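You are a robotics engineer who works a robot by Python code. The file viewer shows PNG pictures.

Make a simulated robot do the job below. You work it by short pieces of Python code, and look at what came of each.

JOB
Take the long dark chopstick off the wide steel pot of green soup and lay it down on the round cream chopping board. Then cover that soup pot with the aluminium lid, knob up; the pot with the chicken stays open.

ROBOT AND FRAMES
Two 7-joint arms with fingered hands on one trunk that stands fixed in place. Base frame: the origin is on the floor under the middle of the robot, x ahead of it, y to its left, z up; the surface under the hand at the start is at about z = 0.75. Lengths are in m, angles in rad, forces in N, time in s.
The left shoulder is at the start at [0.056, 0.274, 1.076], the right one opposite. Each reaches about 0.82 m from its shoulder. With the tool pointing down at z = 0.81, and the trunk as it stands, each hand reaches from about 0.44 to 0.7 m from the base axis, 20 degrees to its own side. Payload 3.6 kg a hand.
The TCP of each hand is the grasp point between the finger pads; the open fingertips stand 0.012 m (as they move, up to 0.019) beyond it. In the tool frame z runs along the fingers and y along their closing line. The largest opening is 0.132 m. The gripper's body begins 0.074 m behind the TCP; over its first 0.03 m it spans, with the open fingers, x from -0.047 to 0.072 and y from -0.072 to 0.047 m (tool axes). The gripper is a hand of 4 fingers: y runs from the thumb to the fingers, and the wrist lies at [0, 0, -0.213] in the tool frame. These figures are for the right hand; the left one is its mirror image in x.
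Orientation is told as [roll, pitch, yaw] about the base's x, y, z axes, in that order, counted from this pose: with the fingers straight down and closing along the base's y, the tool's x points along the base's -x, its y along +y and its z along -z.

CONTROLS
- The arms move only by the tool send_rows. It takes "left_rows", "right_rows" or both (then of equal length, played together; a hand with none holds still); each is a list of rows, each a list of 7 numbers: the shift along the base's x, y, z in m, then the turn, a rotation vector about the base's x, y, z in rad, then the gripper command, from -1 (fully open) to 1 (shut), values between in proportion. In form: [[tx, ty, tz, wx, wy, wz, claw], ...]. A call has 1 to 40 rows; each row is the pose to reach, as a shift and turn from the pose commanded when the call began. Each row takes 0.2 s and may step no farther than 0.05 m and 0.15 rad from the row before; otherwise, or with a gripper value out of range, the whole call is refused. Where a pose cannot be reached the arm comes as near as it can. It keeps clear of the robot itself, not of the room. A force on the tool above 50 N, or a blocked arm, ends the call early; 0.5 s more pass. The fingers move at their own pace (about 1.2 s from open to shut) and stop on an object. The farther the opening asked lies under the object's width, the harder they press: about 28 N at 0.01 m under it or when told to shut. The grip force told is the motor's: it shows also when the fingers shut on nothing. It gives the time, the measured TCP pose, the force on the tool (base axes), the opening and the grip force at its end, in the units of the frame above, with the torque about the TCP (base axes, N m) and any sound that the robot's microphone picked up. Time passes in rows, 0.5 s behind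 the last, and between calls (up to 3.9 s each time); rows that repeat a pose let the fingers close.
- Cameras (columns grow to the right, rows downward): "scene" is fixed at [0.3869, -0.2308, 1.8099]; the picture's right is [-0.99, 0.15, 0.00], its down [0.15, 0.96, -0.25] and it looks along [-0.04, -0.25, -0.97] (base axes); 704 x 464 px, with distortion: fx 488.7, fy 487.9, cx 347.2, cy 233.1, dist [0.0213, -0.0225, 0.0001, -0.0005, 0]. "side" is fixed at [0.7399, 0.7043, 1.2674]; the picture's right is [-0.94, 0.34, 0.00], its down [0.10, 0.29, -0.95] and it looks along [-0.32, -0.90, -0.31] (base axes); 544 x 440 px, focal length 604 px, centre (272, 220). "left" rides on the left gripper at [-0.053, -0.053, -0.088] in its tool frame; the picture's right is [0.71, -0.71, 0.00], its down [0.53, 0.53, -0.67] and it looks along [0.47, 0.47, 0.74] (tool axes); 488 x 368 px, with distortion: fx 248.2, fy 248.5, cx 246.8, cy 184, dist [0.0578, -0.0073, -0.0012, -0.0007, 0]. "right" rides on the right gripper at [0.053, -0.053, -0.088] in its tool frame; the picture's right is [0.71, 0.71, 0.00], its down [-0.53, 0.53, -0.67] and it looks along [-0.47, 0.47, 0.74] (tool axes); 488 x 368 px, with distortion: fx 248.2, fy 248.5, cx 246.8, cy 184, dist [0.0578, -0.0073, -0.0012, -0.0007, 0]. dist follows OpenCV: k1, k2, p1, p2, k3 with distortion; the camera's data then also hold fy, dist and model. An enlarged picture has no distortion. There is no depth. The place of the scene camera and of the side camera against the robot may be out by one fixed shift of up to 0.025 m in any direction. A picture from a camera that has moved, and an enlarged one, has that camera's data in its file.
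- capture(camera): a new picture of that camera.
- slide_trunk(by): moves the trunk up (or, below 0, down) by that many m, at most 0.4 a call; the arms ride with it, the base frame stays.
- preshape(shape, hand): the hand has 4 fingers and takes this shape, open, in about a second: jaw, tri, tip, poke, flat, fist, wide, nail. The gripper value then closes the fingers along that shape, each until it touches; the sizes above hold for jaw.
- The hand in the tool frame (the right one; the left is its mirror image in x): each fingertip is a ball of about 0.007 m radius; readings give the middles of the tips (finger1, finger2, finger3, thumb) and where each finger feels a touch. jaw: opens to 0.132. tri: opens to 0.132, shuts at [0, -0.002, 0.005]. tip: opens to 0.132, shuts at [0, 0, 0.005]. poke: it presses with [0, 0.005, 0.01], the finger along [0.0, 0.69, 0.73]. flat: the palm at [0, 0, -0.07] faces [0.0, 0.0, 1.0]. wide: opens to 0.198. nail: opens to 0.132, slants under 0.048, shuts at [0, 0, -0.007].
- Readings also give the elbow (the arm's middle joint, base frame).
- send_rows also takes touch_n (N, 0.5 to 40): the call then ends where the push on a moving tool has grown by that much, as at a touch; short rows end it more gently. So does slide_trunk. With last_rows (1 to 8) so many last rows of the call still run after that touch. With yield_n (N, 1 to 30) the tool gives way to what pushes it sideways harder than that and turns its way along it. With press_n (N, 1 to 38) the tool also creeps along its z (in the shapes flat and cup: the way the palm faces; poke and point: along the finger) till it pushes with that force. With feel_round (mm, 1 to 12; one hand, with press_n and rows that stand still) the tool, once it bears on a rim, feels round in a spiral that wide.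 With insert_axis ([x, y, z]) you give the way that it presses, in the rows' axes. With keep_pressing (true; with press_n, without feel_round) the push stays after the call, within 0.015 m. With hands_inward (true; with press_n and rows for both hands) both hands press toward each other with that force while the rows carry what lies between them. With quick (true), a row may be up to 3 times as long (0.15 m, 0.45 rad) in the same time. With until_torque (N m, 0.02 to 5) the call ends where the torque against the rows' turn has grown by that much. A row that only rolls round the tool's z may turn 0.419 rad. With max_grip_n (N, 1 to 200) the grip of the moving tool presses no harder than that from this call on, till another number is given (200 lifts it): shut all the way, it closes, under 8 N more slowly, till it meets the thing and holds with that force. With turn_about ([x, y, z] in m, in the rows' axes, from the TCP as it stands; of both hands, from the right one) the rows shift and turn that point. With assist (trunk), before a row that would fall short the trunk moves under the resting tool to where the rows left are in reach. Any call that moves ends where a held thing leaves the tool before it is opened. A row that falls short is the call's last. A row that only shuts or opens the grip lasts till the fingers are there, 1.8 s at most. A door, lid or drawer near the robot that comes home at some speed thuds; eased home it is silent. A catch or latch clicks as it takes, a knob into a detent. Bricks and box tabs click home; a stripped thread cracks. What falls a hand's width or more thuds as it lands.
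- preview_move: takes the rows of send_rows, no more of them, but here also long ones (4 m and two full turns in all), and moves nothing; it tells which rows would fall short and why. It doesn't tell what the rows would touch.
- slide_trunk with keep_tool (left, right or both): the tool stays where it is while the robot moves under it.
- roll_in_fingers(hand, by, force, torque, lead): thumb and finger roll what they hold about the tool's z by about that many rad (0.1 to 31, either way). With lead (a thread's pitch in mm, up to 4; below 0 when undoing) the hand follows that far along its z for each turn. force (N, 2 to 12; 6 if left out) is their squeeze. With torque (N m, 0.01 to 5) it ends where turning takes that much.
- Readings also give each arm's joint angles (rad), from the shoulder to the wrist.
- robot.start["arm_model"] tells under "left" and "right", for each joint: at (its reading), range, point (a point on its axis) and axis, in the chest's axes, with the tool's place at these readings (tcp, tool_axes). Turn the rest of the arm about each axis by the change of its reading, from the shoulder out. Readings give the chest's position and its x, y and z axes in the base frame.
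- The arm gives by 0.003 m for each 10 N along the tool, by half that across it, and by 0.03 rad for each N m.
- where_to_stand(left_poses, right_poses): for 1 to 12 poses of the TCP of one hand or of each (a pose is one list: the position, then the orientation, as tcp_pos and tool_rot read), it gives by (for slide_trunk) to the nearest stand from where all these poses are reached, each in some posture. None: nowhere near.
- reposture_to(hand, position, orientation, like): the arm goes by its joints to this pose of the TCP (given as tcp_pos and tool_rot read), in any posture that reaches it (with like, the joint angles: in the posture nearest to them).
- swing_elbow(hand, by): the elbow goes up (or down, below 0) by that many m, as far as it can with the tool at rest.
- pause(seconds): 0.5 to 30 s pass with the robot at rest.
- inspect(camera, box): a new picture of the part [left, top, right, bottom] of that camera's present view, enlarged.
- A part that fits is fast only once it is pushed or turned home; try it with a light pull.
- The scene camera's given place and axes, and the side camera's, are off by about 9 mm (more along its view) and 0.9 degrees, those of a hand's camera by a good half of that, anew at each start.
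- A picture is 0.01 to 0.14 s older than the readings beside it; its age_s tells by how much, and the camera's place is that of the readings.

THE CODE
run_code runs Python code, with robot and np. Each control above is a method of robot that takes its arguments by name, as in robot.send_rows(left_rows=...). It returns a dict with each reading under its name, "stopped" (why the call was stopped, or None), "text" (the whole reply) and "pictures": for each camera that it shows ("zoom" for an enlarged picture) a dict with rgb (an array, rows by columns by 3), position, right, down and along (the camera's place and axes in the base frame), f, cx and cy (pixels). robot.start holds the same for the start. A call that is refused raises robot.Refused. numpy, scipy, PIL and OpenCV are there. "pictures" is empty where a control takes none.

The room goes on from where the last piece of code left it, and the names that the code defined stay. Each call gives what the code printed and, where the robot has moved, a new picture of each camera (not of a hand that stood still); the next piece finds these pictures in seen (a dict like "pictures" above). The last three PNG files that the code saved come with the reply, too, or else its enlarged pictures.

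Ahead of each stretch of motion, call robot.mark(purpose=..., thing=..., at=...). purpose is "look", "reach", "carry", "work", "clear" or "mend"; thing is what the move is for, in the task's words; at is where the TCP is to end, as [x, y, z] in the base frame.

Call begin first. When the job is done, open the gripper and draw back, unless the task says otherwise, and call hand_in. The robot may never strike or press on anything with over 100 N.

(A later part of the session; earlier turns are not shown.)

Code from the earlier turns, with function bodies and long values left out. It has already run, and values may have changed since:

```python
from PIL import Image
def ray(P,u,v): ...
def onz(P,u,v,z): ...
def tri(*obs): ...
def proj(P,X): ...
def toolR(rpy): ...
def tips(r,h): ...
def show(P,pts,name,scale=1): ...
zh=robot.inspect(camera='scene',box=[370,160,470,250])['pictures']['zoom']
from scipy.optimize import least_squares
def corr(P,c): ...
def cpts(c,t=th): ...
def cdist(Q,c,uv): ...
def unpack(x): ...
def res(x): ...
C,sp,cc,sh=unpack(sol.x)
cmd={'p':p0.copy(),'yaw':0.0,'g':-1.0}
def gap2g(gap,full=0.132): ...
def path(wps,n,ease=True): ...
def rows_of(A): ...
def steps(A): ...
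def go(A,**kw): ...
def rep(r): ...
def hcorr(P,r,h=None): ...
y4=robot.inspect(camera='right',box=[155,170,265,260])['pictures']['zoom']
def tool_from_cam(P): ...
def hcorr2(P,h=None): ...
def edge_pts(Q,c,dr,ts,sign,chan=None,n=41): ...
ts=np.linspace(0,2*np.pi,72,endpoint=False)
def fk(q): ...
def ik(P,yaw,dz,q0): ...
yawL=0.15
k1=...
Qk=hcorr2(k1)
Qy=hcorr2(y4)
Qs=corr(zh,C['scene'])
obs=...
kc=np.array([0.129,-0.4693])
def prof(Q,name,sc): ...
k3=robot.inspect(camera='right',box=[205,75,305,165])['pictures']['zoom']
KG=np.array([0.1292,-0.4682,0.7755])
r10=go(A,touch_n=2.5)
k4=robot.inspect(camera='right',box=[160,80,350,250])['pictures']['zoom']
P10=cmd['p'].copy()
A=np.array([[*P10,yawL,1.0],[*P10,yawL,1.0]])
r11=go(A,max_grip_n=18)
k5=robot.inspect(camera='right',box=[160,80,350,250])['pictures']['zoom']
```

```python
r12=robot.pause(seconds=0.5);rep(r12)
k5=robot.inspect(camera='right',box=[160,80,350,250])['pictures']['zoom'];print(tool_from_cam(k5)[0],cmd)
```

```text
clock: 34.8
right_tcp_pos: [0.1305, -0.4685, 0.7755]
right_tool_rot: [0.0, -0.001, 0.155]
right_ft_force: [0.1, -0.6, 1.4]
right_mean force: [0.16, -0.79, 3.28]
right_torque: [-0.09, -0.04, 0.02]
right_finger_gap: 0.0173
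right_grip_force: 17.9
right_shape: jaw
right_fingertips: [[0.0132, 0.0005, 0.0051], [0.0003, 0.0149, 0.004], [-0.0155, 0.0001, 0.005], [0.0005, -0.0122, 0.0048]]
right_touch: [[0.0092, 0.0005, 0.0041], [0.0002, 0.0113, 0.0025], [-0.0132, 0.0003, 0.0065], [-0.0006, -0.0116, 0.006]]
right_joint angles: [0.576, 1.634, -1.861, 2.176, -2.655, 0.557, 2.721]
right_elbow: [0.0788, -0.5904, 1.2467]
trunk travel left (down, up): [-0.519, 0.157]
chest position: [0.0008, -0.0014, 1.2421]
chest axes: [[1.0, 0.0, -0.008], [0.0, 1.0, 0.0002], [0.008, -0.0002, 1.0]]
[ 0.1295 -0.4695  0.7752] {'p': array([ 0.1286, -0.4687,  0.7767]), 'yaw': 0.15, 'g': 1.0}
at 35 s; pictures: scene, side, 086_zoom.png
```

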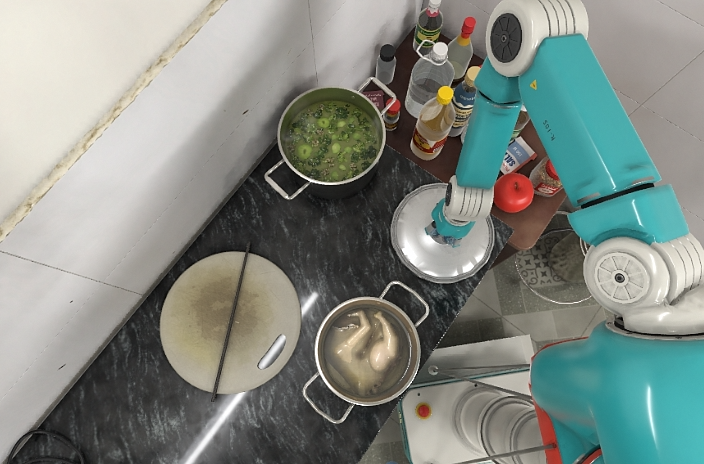

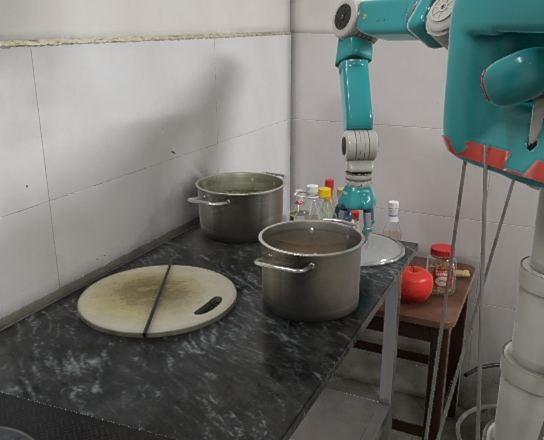

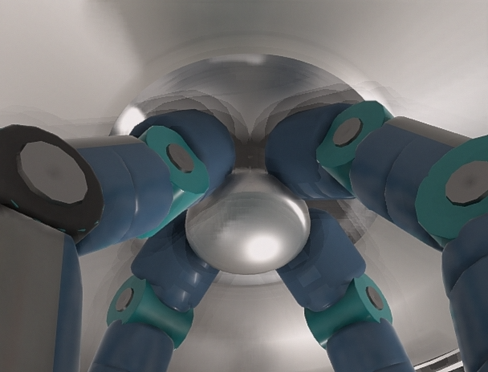

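```python
POT=np.array([0.3395,-0.6788,0.8745])
HV=np.array([POT[0]-0.001,POT[1]+0.001,0.922])
robot.mark(purpose='carry',thing='aluminium lid onto the soup pot',at=[float(POT[0]),float(POT[1]),0.899])
A=path([(P10+[0,0,0.035],yawL,1),(P10+[0.012,-0.012,0.115],yawL,1),(P10+[0.055,-0.055,0.162],yawL,1),([0.27,-0.61,0.945],yawL,1),(HV+[-0.012,0.012,0.012],yawL,1),(HV,yawL,1)],28)
print(steps(A));print(A[:,:3])
pv=robot.preview_move(right_rows=[[float(x) for x in q] for q in rows_of(A)]);print(pv['text'])
if 'every row is in reach' in pv['text']:
    r13=go(A);rep(r13)
    m1=robot.inspect(camera='side',box=[180,140,300,240])['pictures']['zoom']
    m2=robot.inspect(camera='scene',box=[255,60,405,200])['pictures']['zoom']
    m3=robot.capture(camera='right')['pictures']['right'];print(tool_from_cam(m3)[0],cmd)
```

```text
(np.float64(0.022210646773998047), np.float64(0.0))
[[ 0.1286 -0.4687  0.7859]
 [ 0.1286 -0.4687  0.7953]
 [ 0.1286 -0.4687  0.8053]
 [ 0.1286 -0.4687  0.816 ]
 [ 0.1292 -0.4693  0.8282]
 [ 0.1305 -0.4706  0.8418]
 [ 0.1326 -0.4727  0.8567]
 [ 0.1355 -0.4756  0.8721]
 [ 0.1392 -0.4793  0.8869]
 [ 0.1444 -0.4845  0.9009]
 [ 0.1538 -0.4939  0.9159]
 [ 0.1663 -0.5064  0.9293]
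 [ 0.1799 -0.52    0.9377]
 [ 0.1931 -0.5332  0.9401]
 [ 0.2071 -0.5472  0.9418]
 [ 0.2216 -0.5617  0.9431]
 [ 0.2361 -0.5762  0.9441]
 [ 0.25   -0.5901  0.9447]
 [ 0.2631 -0.6031  0.945 ]
 [ 0.275  -0.615   0.9449]
 [ 0.2863 -0.6261  0.944 ]
 [ 0.2967 -0.6364  0.9425]
 [ 0.3061 -0.6456  0.9405]
 [ 0.3143 -0.6537  0.9383]
 [ 0.3216 -0.6609  0.9359]
 [ 0.3279 -0.6672  0.9333]
 [ 0.3334 -0.6727  0.9283]
 [ 0.3385 -0.6778  0.922 ]]
every row is in reach
right fingertips at the last pose, as now bent (base frame): [[0.326, -0.68, 0.916], [0.336, -0.663, 0.917], [0.354, -0.676, 0.916], [0.34, -0.691, 0.916]]
clock: 40.9
right_tcp_pos: [0.338, -0.6767, 0.9222]
right_tool_rot: [0.004, -0.001, 0.155]
right_ft_force: [-0.3, 0.5, -1.0]
right_torque: [-0.04, -0.01, -0.01]
right_finger_gap: 0.0167
right_grip_force: 18.0
right_shape: jaw
right_fingertips: [[0.0119, 0.0004, 0.0039], [-0.0001, 0.0134, 0.0047], [-0.0156, 0.0003, 0.0039], [-0.0007, -0.0129, 0.0038]]
right_touch: [[0.0091, 0.0009, 0.004], [-0.0002, 0.0114, 0.0038], [-0.012, 0.0009, 0.0049], [0.0011, -0.0119, 0.005]]
right_joint angles: [0.864, 1.674, -1.487, 1.314, -1.18, 0.995, 1.136]
right_elbow: [0.1076, -0.5811, 1.2848]
right joints allow a turn about the tool's z of: [1.92, -4.189]
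trunk travel left (down, up): [-0.519, 0.157]
chest position: [0.0009, -0.0014, 1.2421]
chest axes: [[1.0, 0.0, -0.0082], [0.0, 1.0, 0.0002], [0.0082, -0.0002, 1.0]]
[ 0.3388 -0.6774  0.9191] {'p': array([ 0.3385, -0.6778,  0.922 ]), 'yaw': 0.15, 'g': 1.0}
at 41 s; pictures: scene, right, side, 090_zoom.png, 091_zoom.png
```

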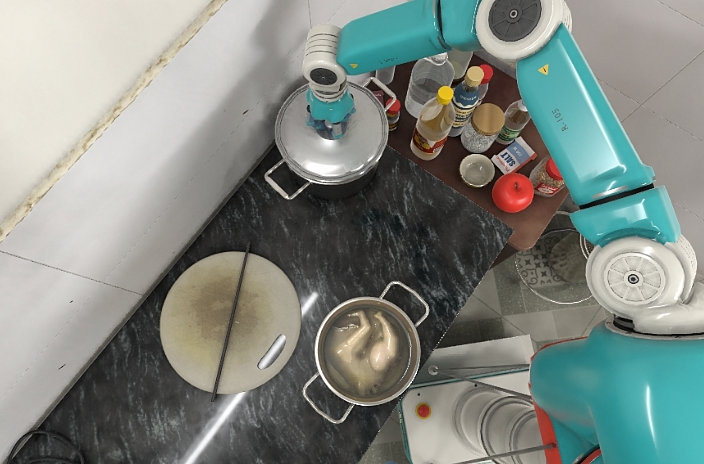

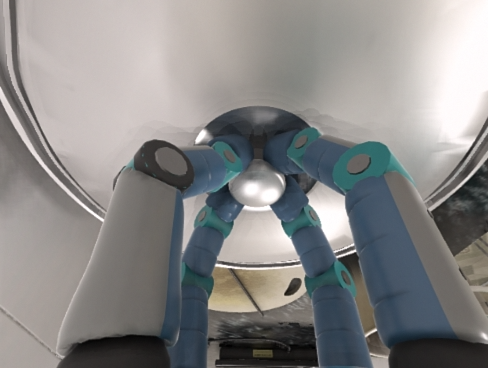

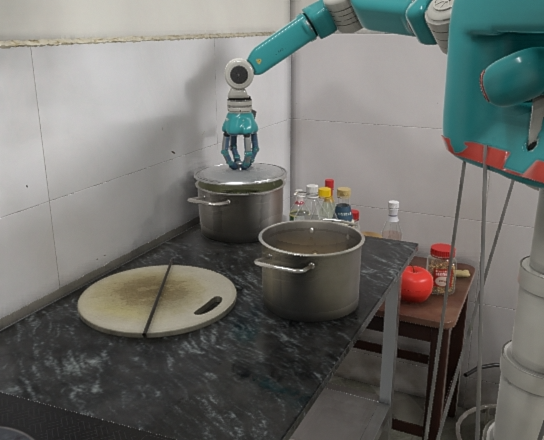

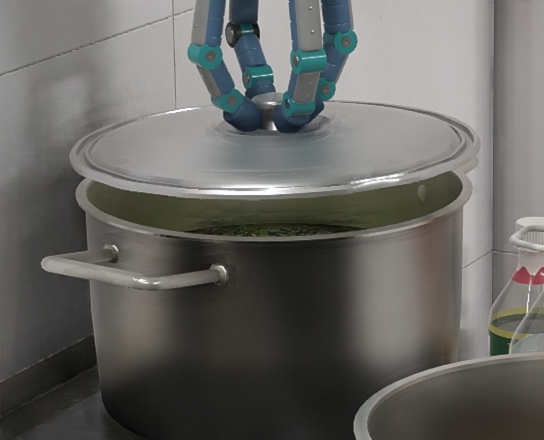

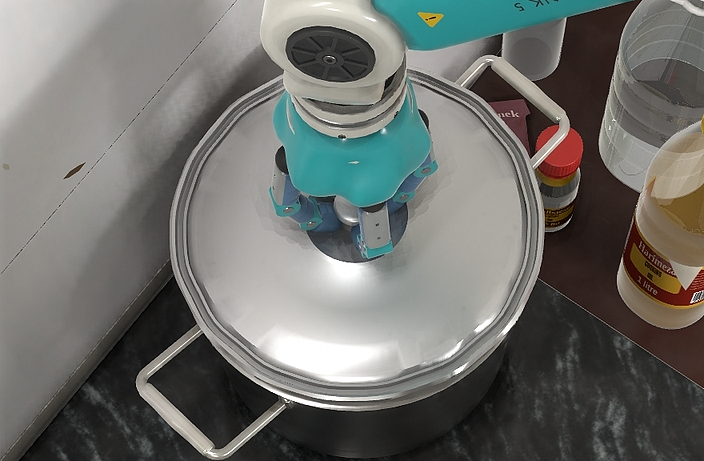

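```python
Qa,Qb=corr(m2,C['scene']),corr(m1,C['side'])
oa=[(169,232),(545,228),(357,399),(440,78),(245,98),(200,328),(510,334)]
ob=[(70,157),(480,142),(275,195),(340,101),(180,109)]
s=least_squares(lambda c:np.concatenate([cdist(Qa,c,oa)/Qa['f']*1.0,cdist(Qb,c,ob)/Qb['f']*1.48])*1000,[.339,-.678,.897,.1127],x_scale=.01)
print(s.x,np.round(s.fun,2))
lc=s.x
show(Qa,np.vstack([cpts(lc,ts),cpts([*POT,.1096],ts)]),'a.png',2)
show(Qb,np.vstack([cpts(lc,ts),cpts([*POT,.1096],ts)]),'b.png',2)
```

```text
[ 0.3385 -0.6762  0.8991  0.1127] [-0.77 -0.32  2.5   0.22  1.2  -0.9  -1.59 -0.76  0.13  1.07 -0.42  1.17]
at 41 s; pictures: a.png, b.png
```

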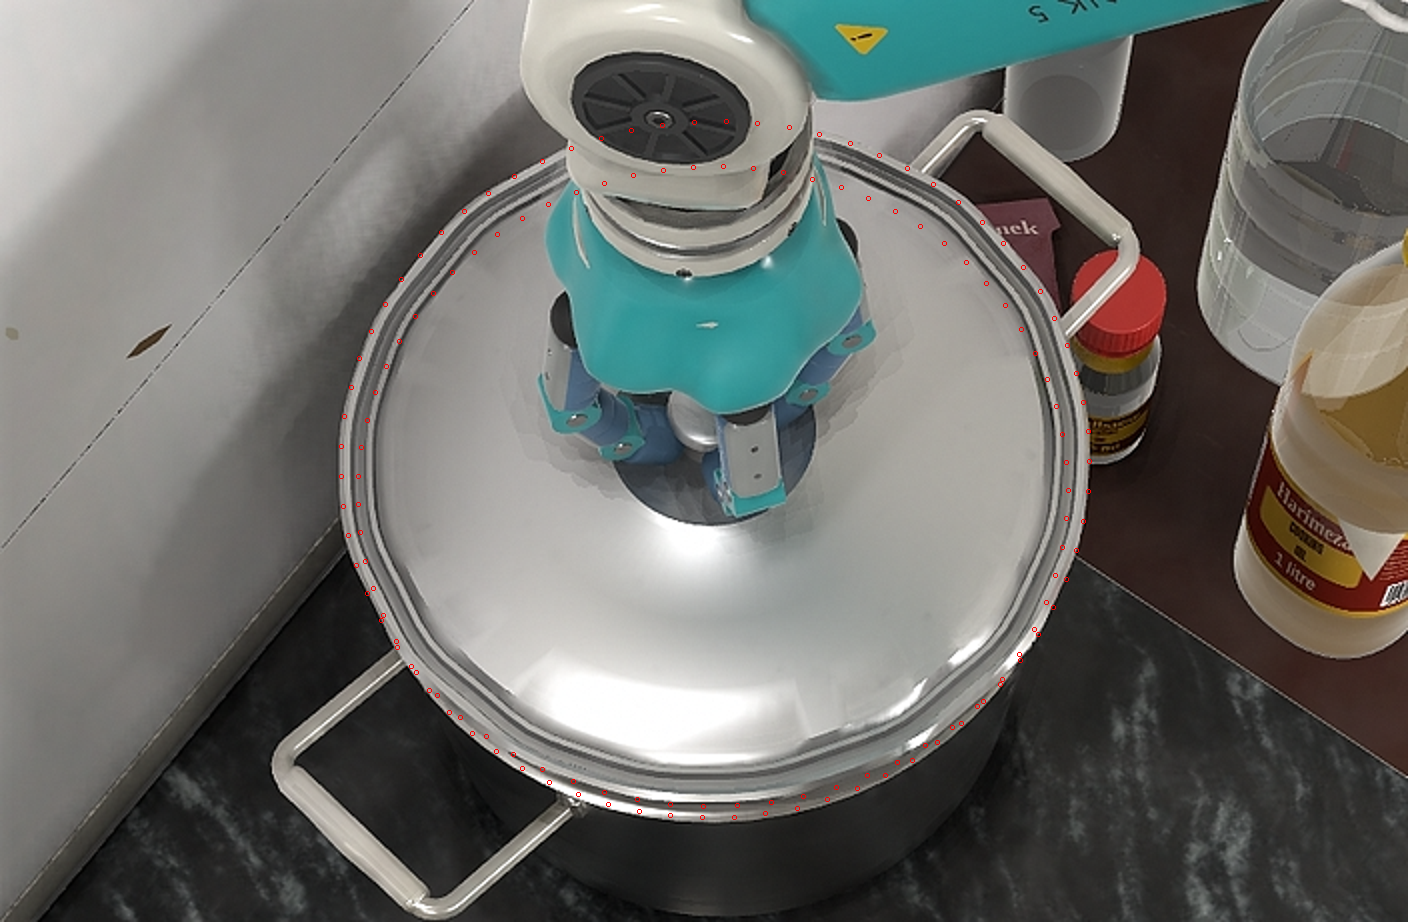

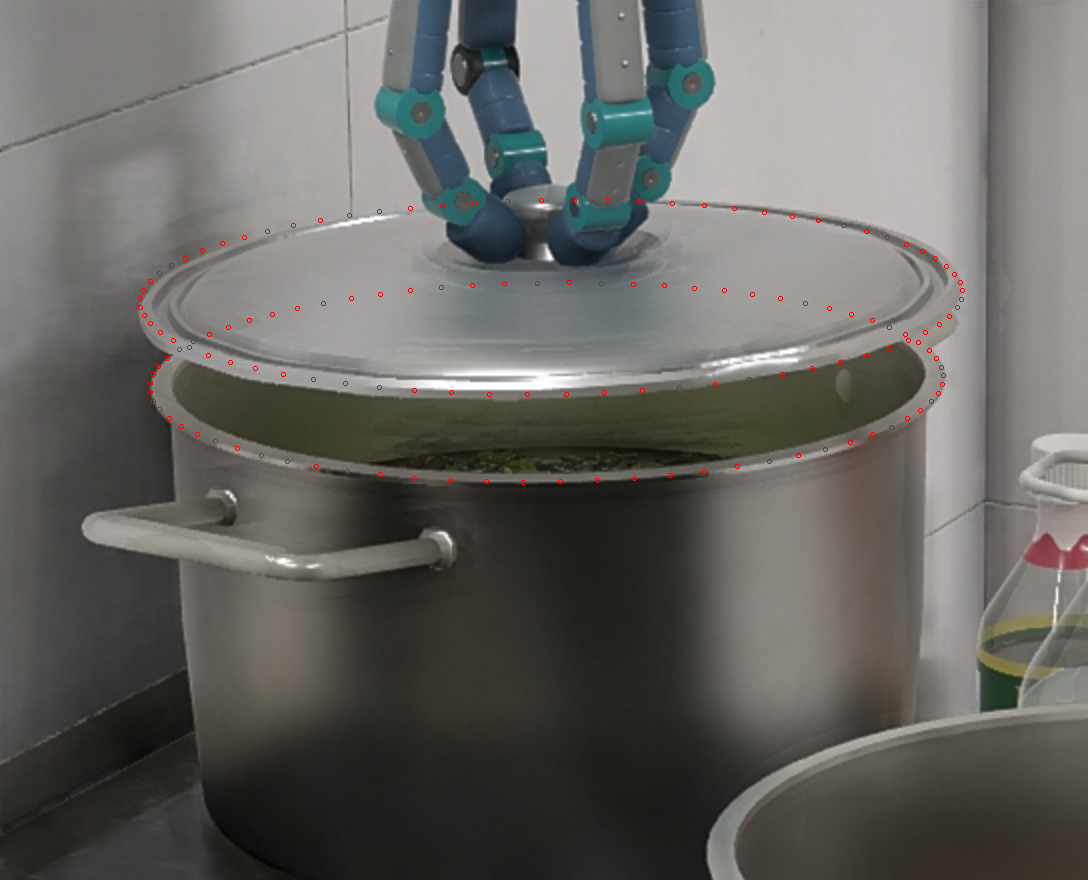

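```python
X=cmd['p']+[0.001,-0.002,0]
A=path([(X+[0,0,-0.012],yawL,1),(X+[0,0,-0.030],yawL,1)],8,ease=False)
r14=go(A,touch_n=3.5);rep(r14)
m1=robot.inspect(camera='side',box=[180,140,300,240])['pictures']['zoom']
m2=robot.inspect(camera='scene',box=[255,60,405,200])['pictures']['zoom']
m3=robot.capture(camera='right')['pictures']['right'];print(tool_from_cam(m3)[0],cmd)
```

```text
clock: 43.0
right_tcp_pos: [0.3403, -0.6796, 0.9016]
right_tool_rot: [-0.005, -0.004, 0.154]
right_ft_force: [-0.7, 0.4, 2.9]
right_torque: [-0.13, -0.11, 0.02]
right_finger_gap: 0.0172
right_grip_force: 18.0
right_shape: jaw
right_fingertips: [[0.0119, 0.0004, 0.0039], [-0.0001, 0.0134, 0.0047], [-0.0156, 0.0003, 0.0039], [0.0004, -0.0122, 0.0035]]
right_touch: [[0.0086, -0.0001, 0.0029], [-0.0003, 0.0115, 0.0041], [-0.0124, -0.0002, 0.0063], [0.0005, -0.0123, 0.0063]]
right_joint angles: [0.833, 1.63, -1.492, 1.272, -1.178, 0.949, 1.126]
right_elbow: [0.1123, -0.5818, 1.27]
right joints allow a turn about the tool's z of: [1.92, -4.014]
trunk travel left (down, up): [-0.519, 0.157]
chest position: [0.0007, -0.001, 1.2421]
chest axes: [[1.0, 0.0, -0.0079], [0.0, 1.0, -0.0002], [0.0079, 0.0002, 1.0]]
stopped in row 8 (right hand): the force on the tool changed by as much as was asked; the commanded pose now lies on the row's line, as far along as the tool got
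[ 0.3398 -0.6812  0.8999] {'p': array([ 0.3403, -0.6796,  0.9016]), 'yaw': 0.15, 'g': 1.0}
at 43 s; pictures: scene, right, side, 095_zoom.png, 096_zoom.png
```

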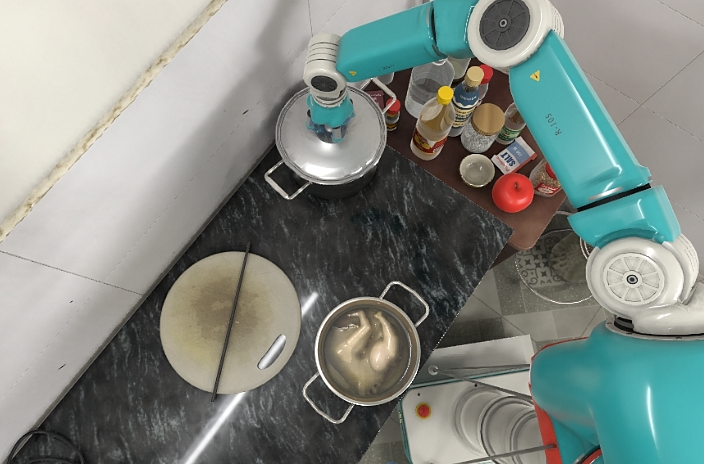

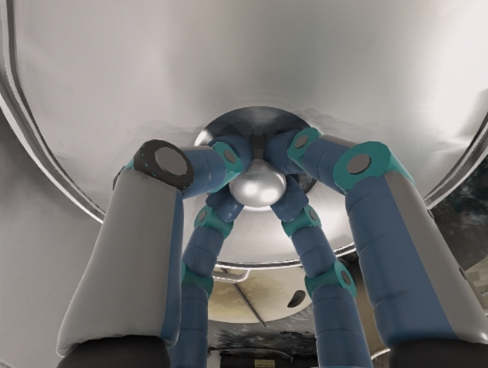

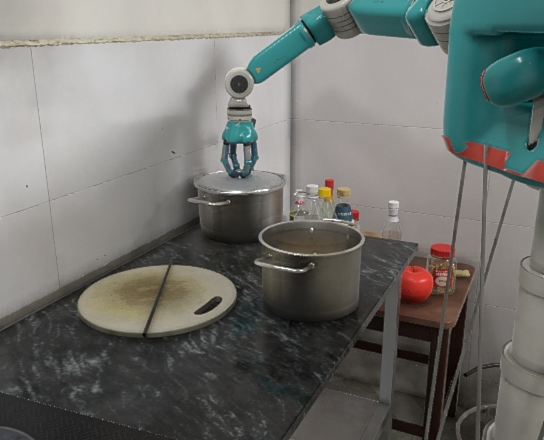

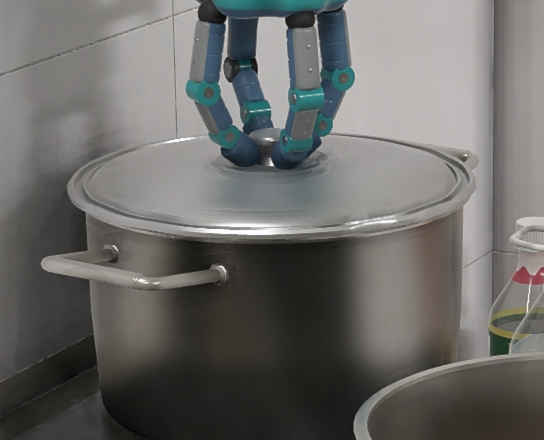

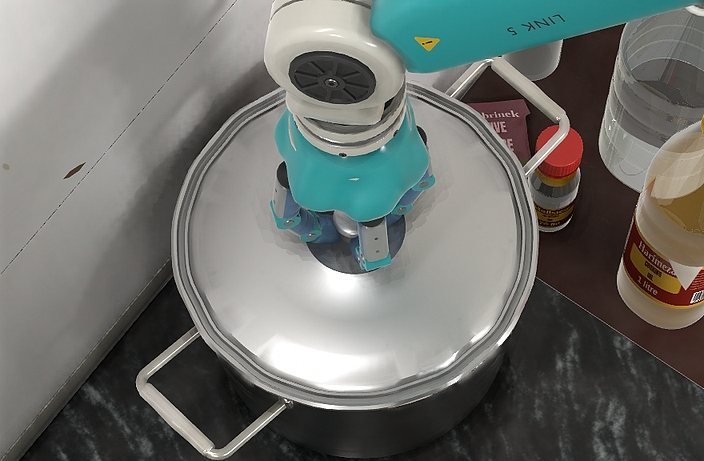

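```python
n1=robot.inspect(camera='scene',box=[285,140,385,205])['pictures']['zoom']
n2=robot.inspect(camera='side',box=[190,155,292,215])['pictures']['zoom']
Qa,Qb=corr(m2,C['scene']),corr(m1,C['side'])
ref=np.vstack([cpts([*POT,.1096],ts)])
show(corr(n1,C['scene']),ref,'a.png',2);show(corr(n2,C['side']),ref,'b.png',2)
show(Qa,cpts([POT[0],POT[1],0.878,.1127],ts),'c.png',2)
```

```text
at 43 s; pictures: a.png, b.png, c.png
```

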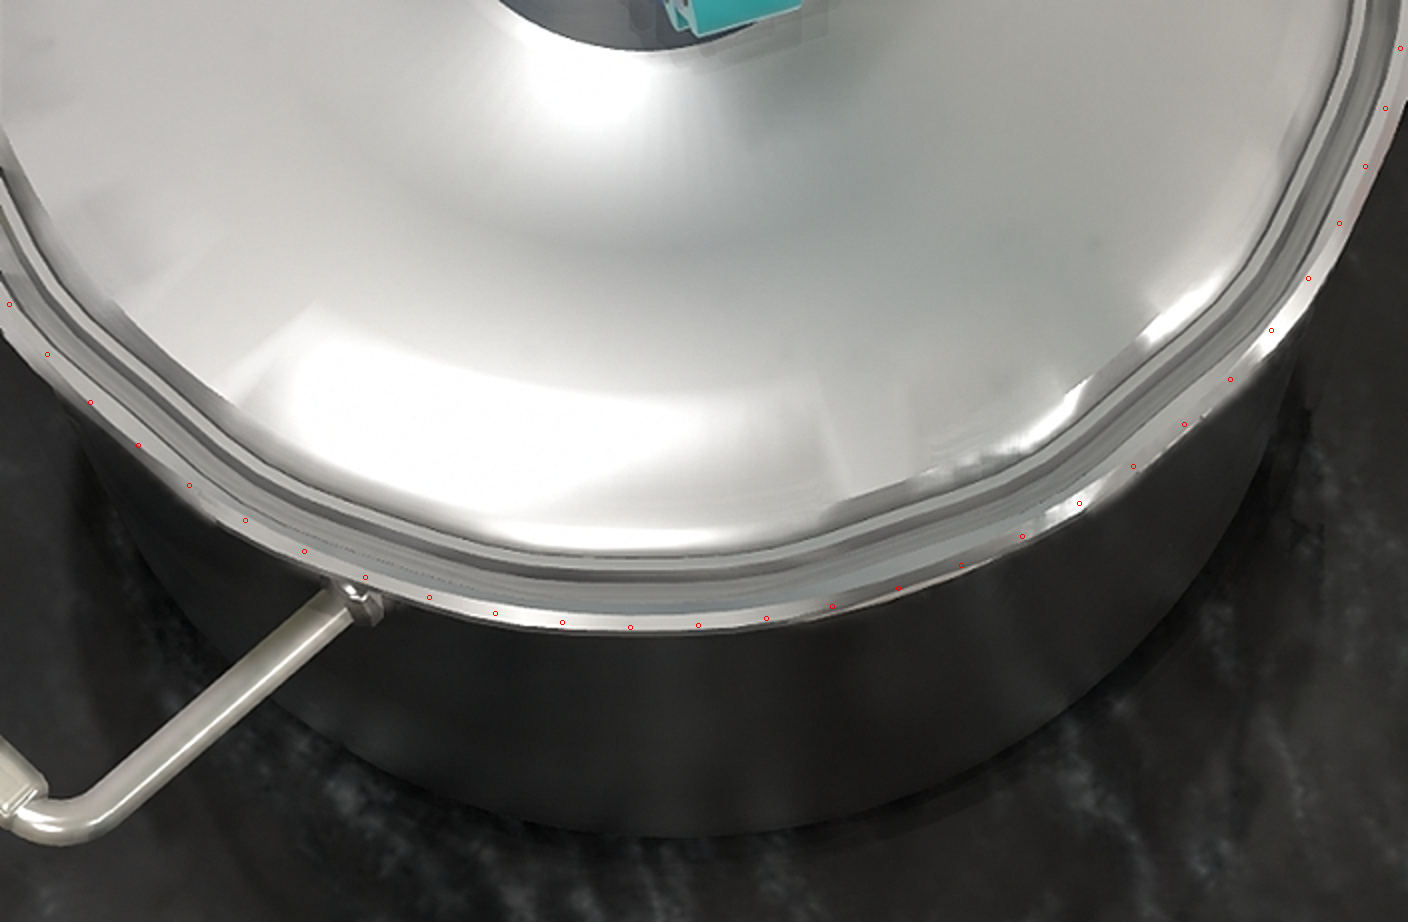

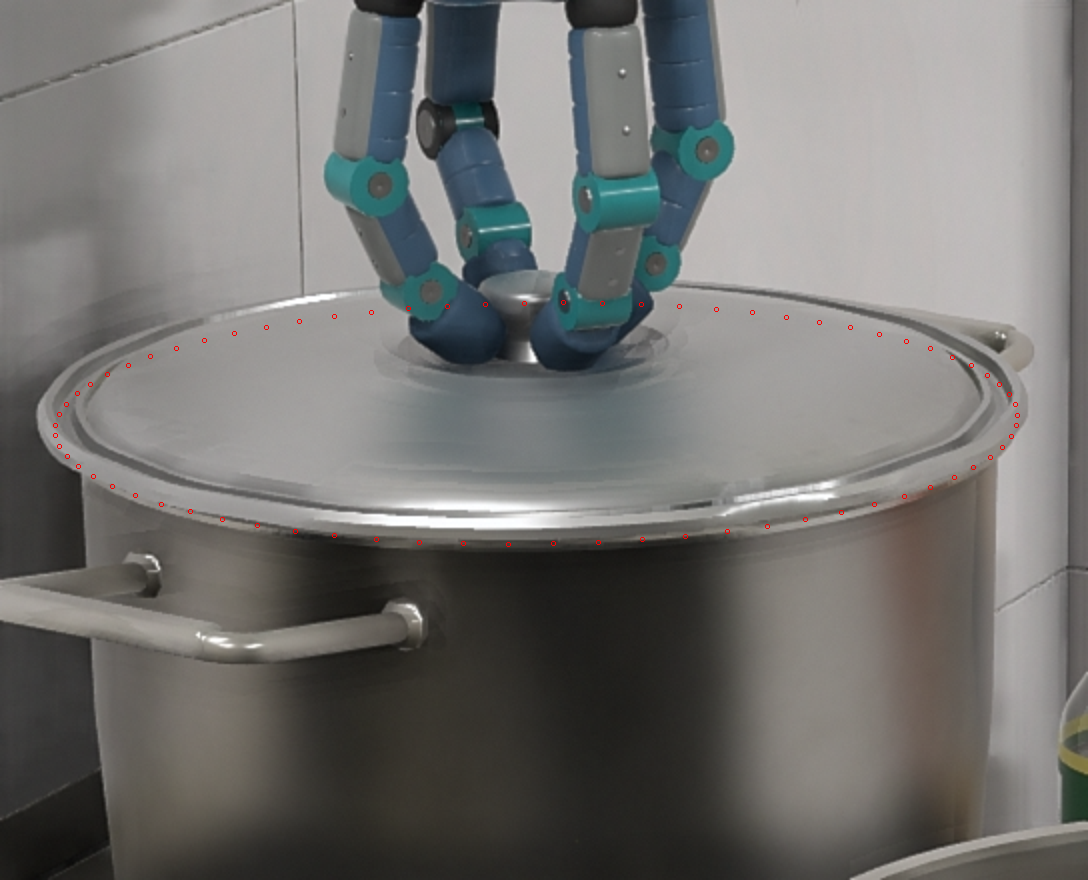

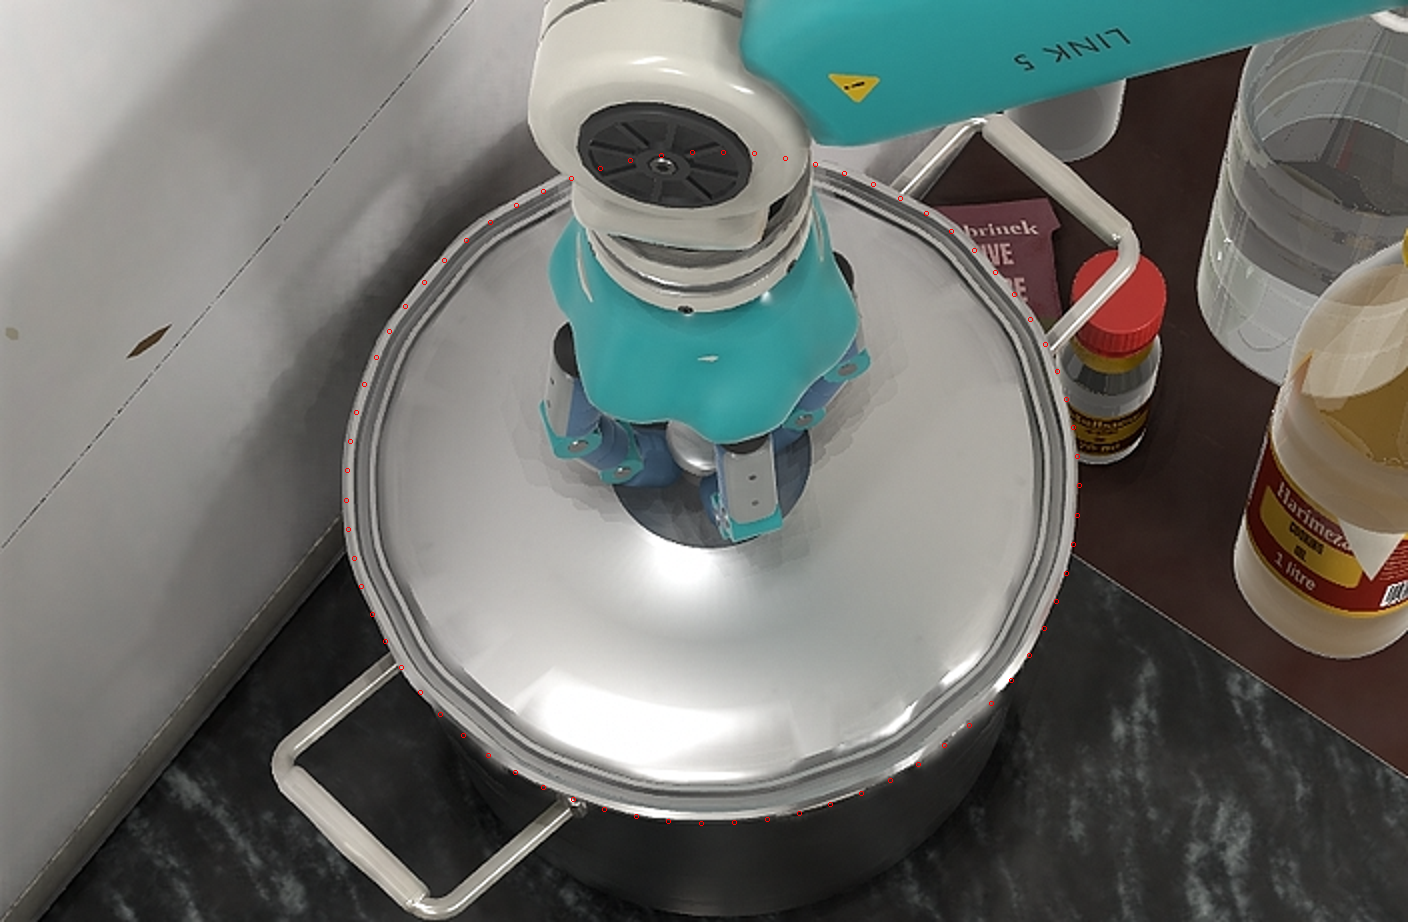

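```python
X=cmd['p']+[-0.001,0.0014,-0.0005]
A=np.array([[*((X+cmd['p'])/2),yawL,1],[*X,yawL,1],[*X,yawL,1]])
r15=go(A);rep(r15)
ok=np.linalg.norm(r15['right_ft_force'])<12 and r15['right_ft_force'][2]>0
print(ok)
if ok:
    END=np.array([0.31,-0.55,1.03])
    robot.mark(purpose='clear',thing='aluminium lid',at=[float(x) for x in END])
    A=np.array([[*X,yawL,gap2g(0.03)],[*(X+[0,0,0.001]),yawL,gap2g(0.045)],[*(X+[0,0,0.002]),yawL,gap2g(0.055)]])
    c0_=dict(cmd);cmd.update(p=A[-1][:3].copy(),g=A[-1][4])
    B=path([(X+[0,0,0.04],yawL,gap2g(0.07)),(X+[-0.012,0.04,0.095],yawL,gap2g(0.10)),(END,yawL,-1)],12)
    cmd.update(c0_)
    A=np.vstack([A,B])
    pv=robot.preview_move(right_rows=[[float(x) for x in q] for q in rows_of(A)]);print(pv['text'])
    if 'every row is in reach' in pv['text']:
        r16=go(A);rep(r16)
        n1=robot.inspect(camera='scene',box=[255,60,405,200])['pictures']['zoom']
        n2=robot.inspect(camera='side',box=[185,155,300,250])['pictures']['zoom']
        n3=robot.inspect(camera='scene',box=[140,230,450,440])['pictures']['zoom']
```

```text
clock: 44.1
right_tcp_pos: [0.3376, -0.6784, 0.9015]
right_tool_rot: [-0.007, -0.002, 0.151]
right_ft_force: [0.8, -0.6, 2.0]
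right_torque: [-0.17, -0.07, -0.01]
right_finger_gap: 0.017
right_grip_force: 17.5
right_shape: jaw
right_fingertips: [[0.0119, 0.0004, 0.0039], [-0.0001, 0.0134, 0.0047], [-0.0156, 0.0003, 0.0039], [0.0004, -0.0122, 0.0035]]
right_touch: [[0.0088, 0.0001, 0.0033], [-0.0006, 0.0106, 0.0045], [-0.0121, 0.0001, 0.0056], [0.0001, -0.0117, 0.0069]]
right_joint angles: [0.833, 1.635, -1.492, 1.286, -1.185, 0.946, 1.134]
right_elbow: [0.1125, -0.5836, 1.2695]
right joints allow a turn about the tool's z of: [1.92, -4.189]
trunk travel left (down, up): [-0.519, 0.157]
chest position: [0.0008, -0.0011, 1.2421]
chest axes: [[1.0, 0.0, -0.0081], [0.0, 1.0, -0.0001], [0.0081, 0.0001, 1.0]]
True
every row is in reach
right fingertips at the last pose, as now bent (base frame): [[0.297, -0.552, 1.024], [0.307, -0.537, 1.024], [0.324, -0.548, 1.024], [0.311, -0.562, 1.024]]
clock: 48.4
right_tcp_pos: [0.3094, -0.5505, 1.0289]
right_tool_rot: [-0.003, -0.002, 0.154]
right_ft_force: [0.2, 0.0, 0.4]
right_torque: [0.02, 0.02, 0.02]
right_finger_gap: 0.1319
right_grip_force: 0.0
right_shape: jaw
right_fingertips: [[0.0731, 0.0003, 0.006], [0.0004, 0.0727, 0.006], [-0.0732, 0.0003, 0.0057], [0.0001, -0.0737, 0.0059]]
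right_joint angles: [0.984, 1.97, -1.316, 1.967, -1.344, 1.159, 1.625]
right_elbow: [0.0441, -0.5764, 1.3484]
right joints allow a turn about the tool's z of: [1.396, -4.538]
trunk travel left (down, up): [-0.519, 0.157]
chest position: [0.0008, -0.0013, 1.2421]
chest axes: [[1.0, 0.0, -0.008], [0.0, 1.0, 0.0001], [0.008, -0.0001, 1.0]]
at 48 s; pictures: scene, right, side, 104_zoom.png, 105_zoom.png, 106_zoom.png
```

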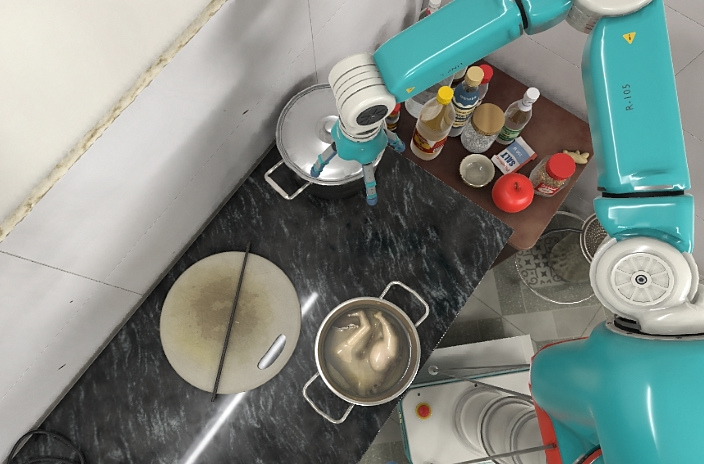

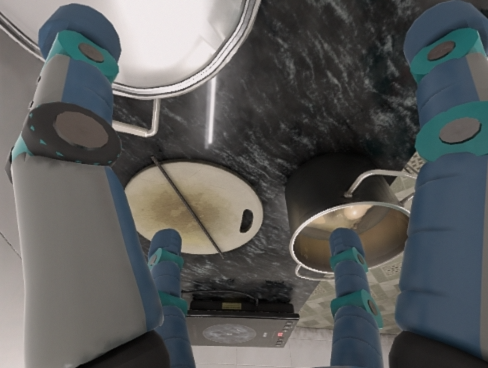

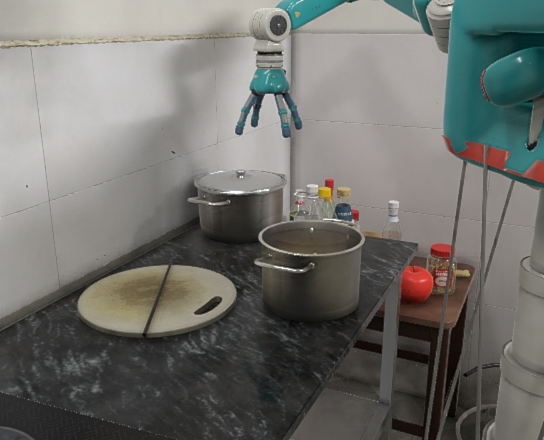

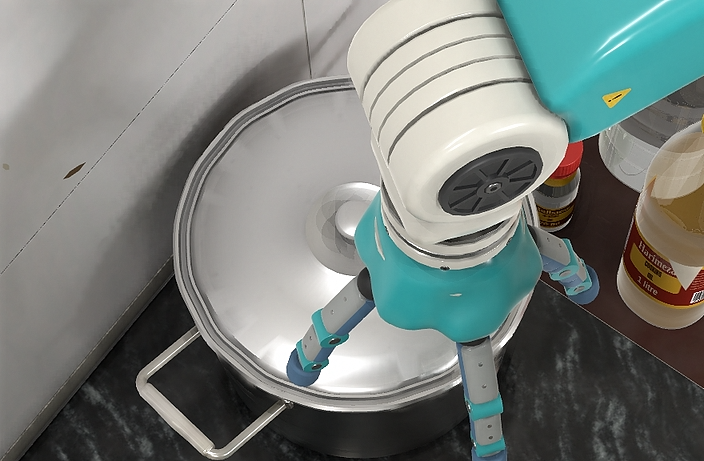

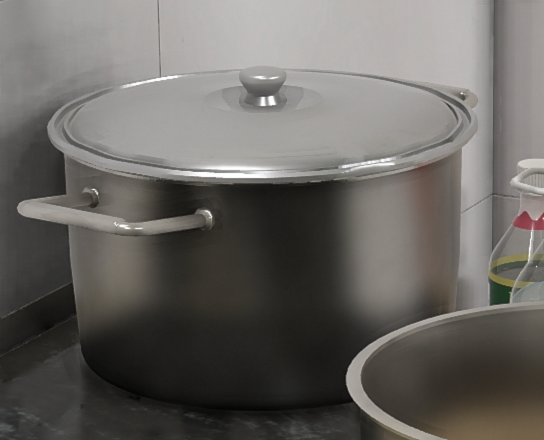

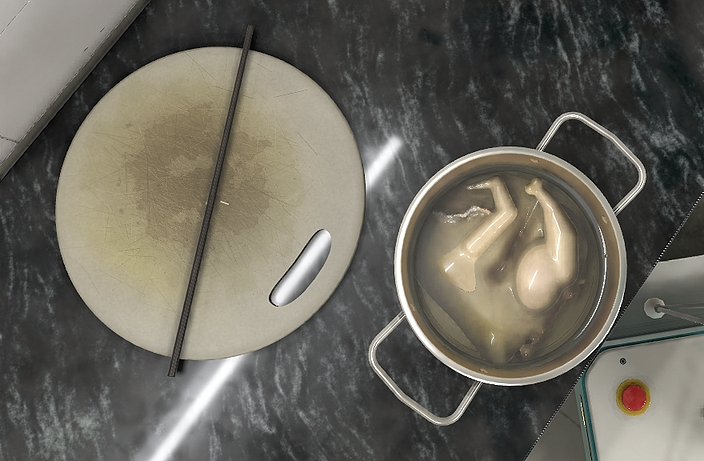

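```python
Qa,Qb=corr(n1,C['scene']),corr(n2,C['side'])
show(Qb,cpts([POT[0],POT[1],0.8775,.1127],ts),'a.png',2)
show(Qa,cpts([POT[0],POT[1],0.8775,.1127],ts),'b.png',2)
print('knob',tri((Qb,262,73),(Qa,354,217)))
Qn=corr(n3,C['scene']);e1,e2=onz(Qn,250,26,0.7655),onz(Qn,172,376,0.7665);print(e1,e2,(e1+e2)/2,cc['board'])
```

```text
knob (array([ 0.3393, -0.6803,  0.9038]), [0.0005510149284138169, 0.0005510149284138377])
[ 0.5466 -0.5075  0.7655] [ 0.6491 -0.1951  0.7665] [ 0.5979 -0.3513  0.766 ] [ 0.6002 -0.3487  0.7625  0.1454]
at 48 s; pictures: a.png, b.png
```

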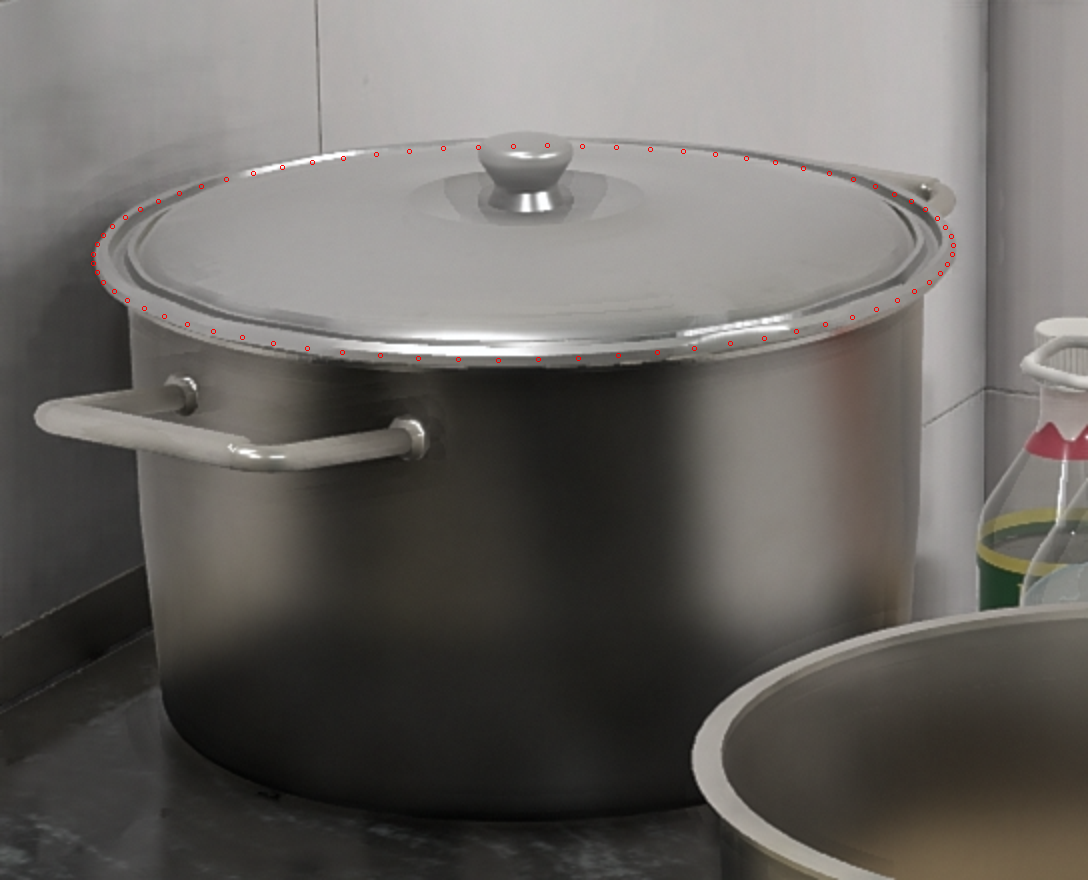

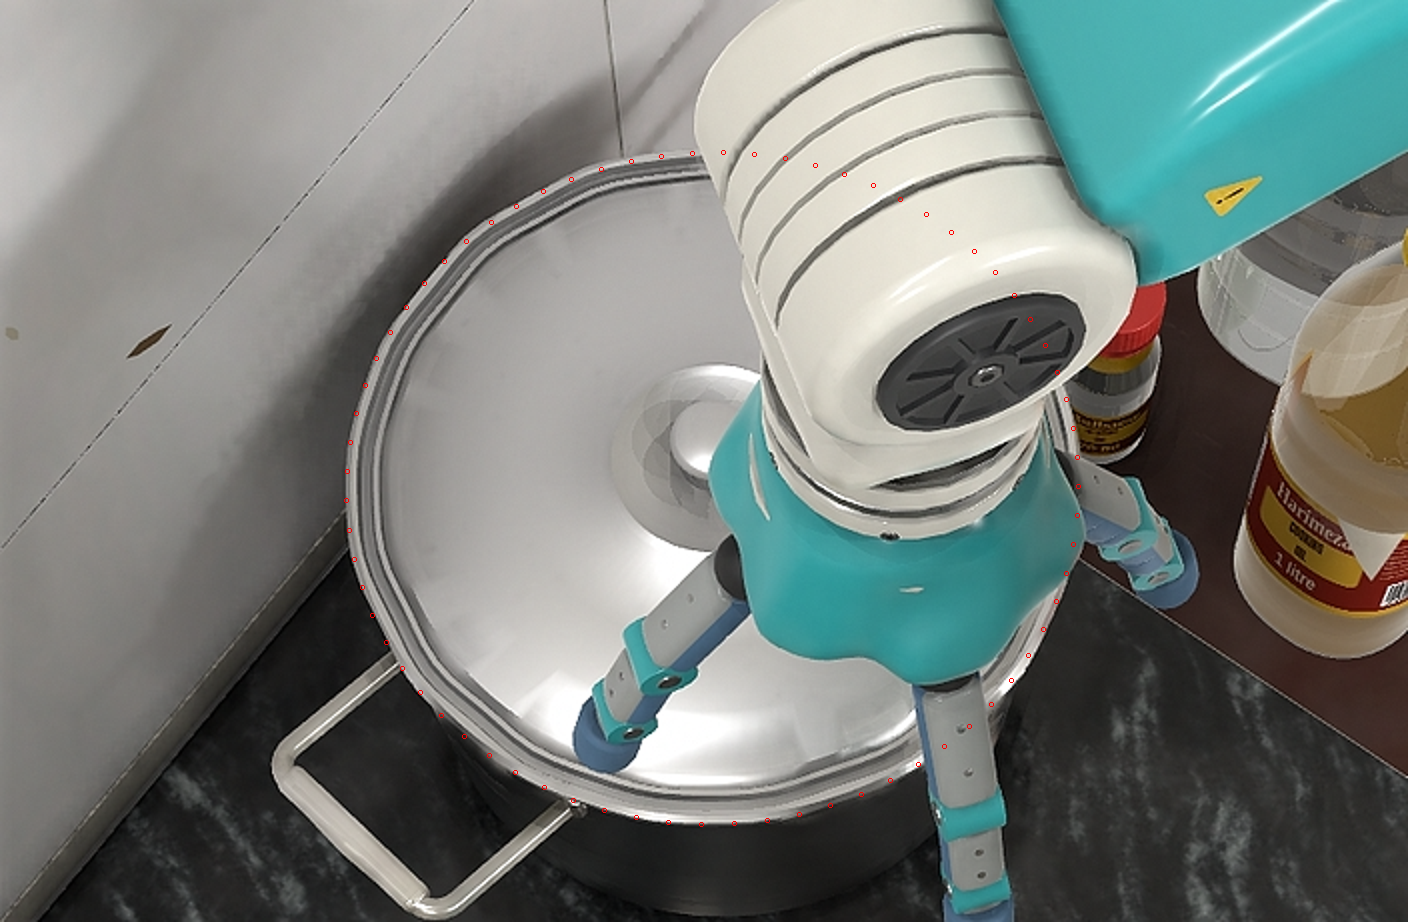

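Request:
hand_in()

```text
Handed in.
```

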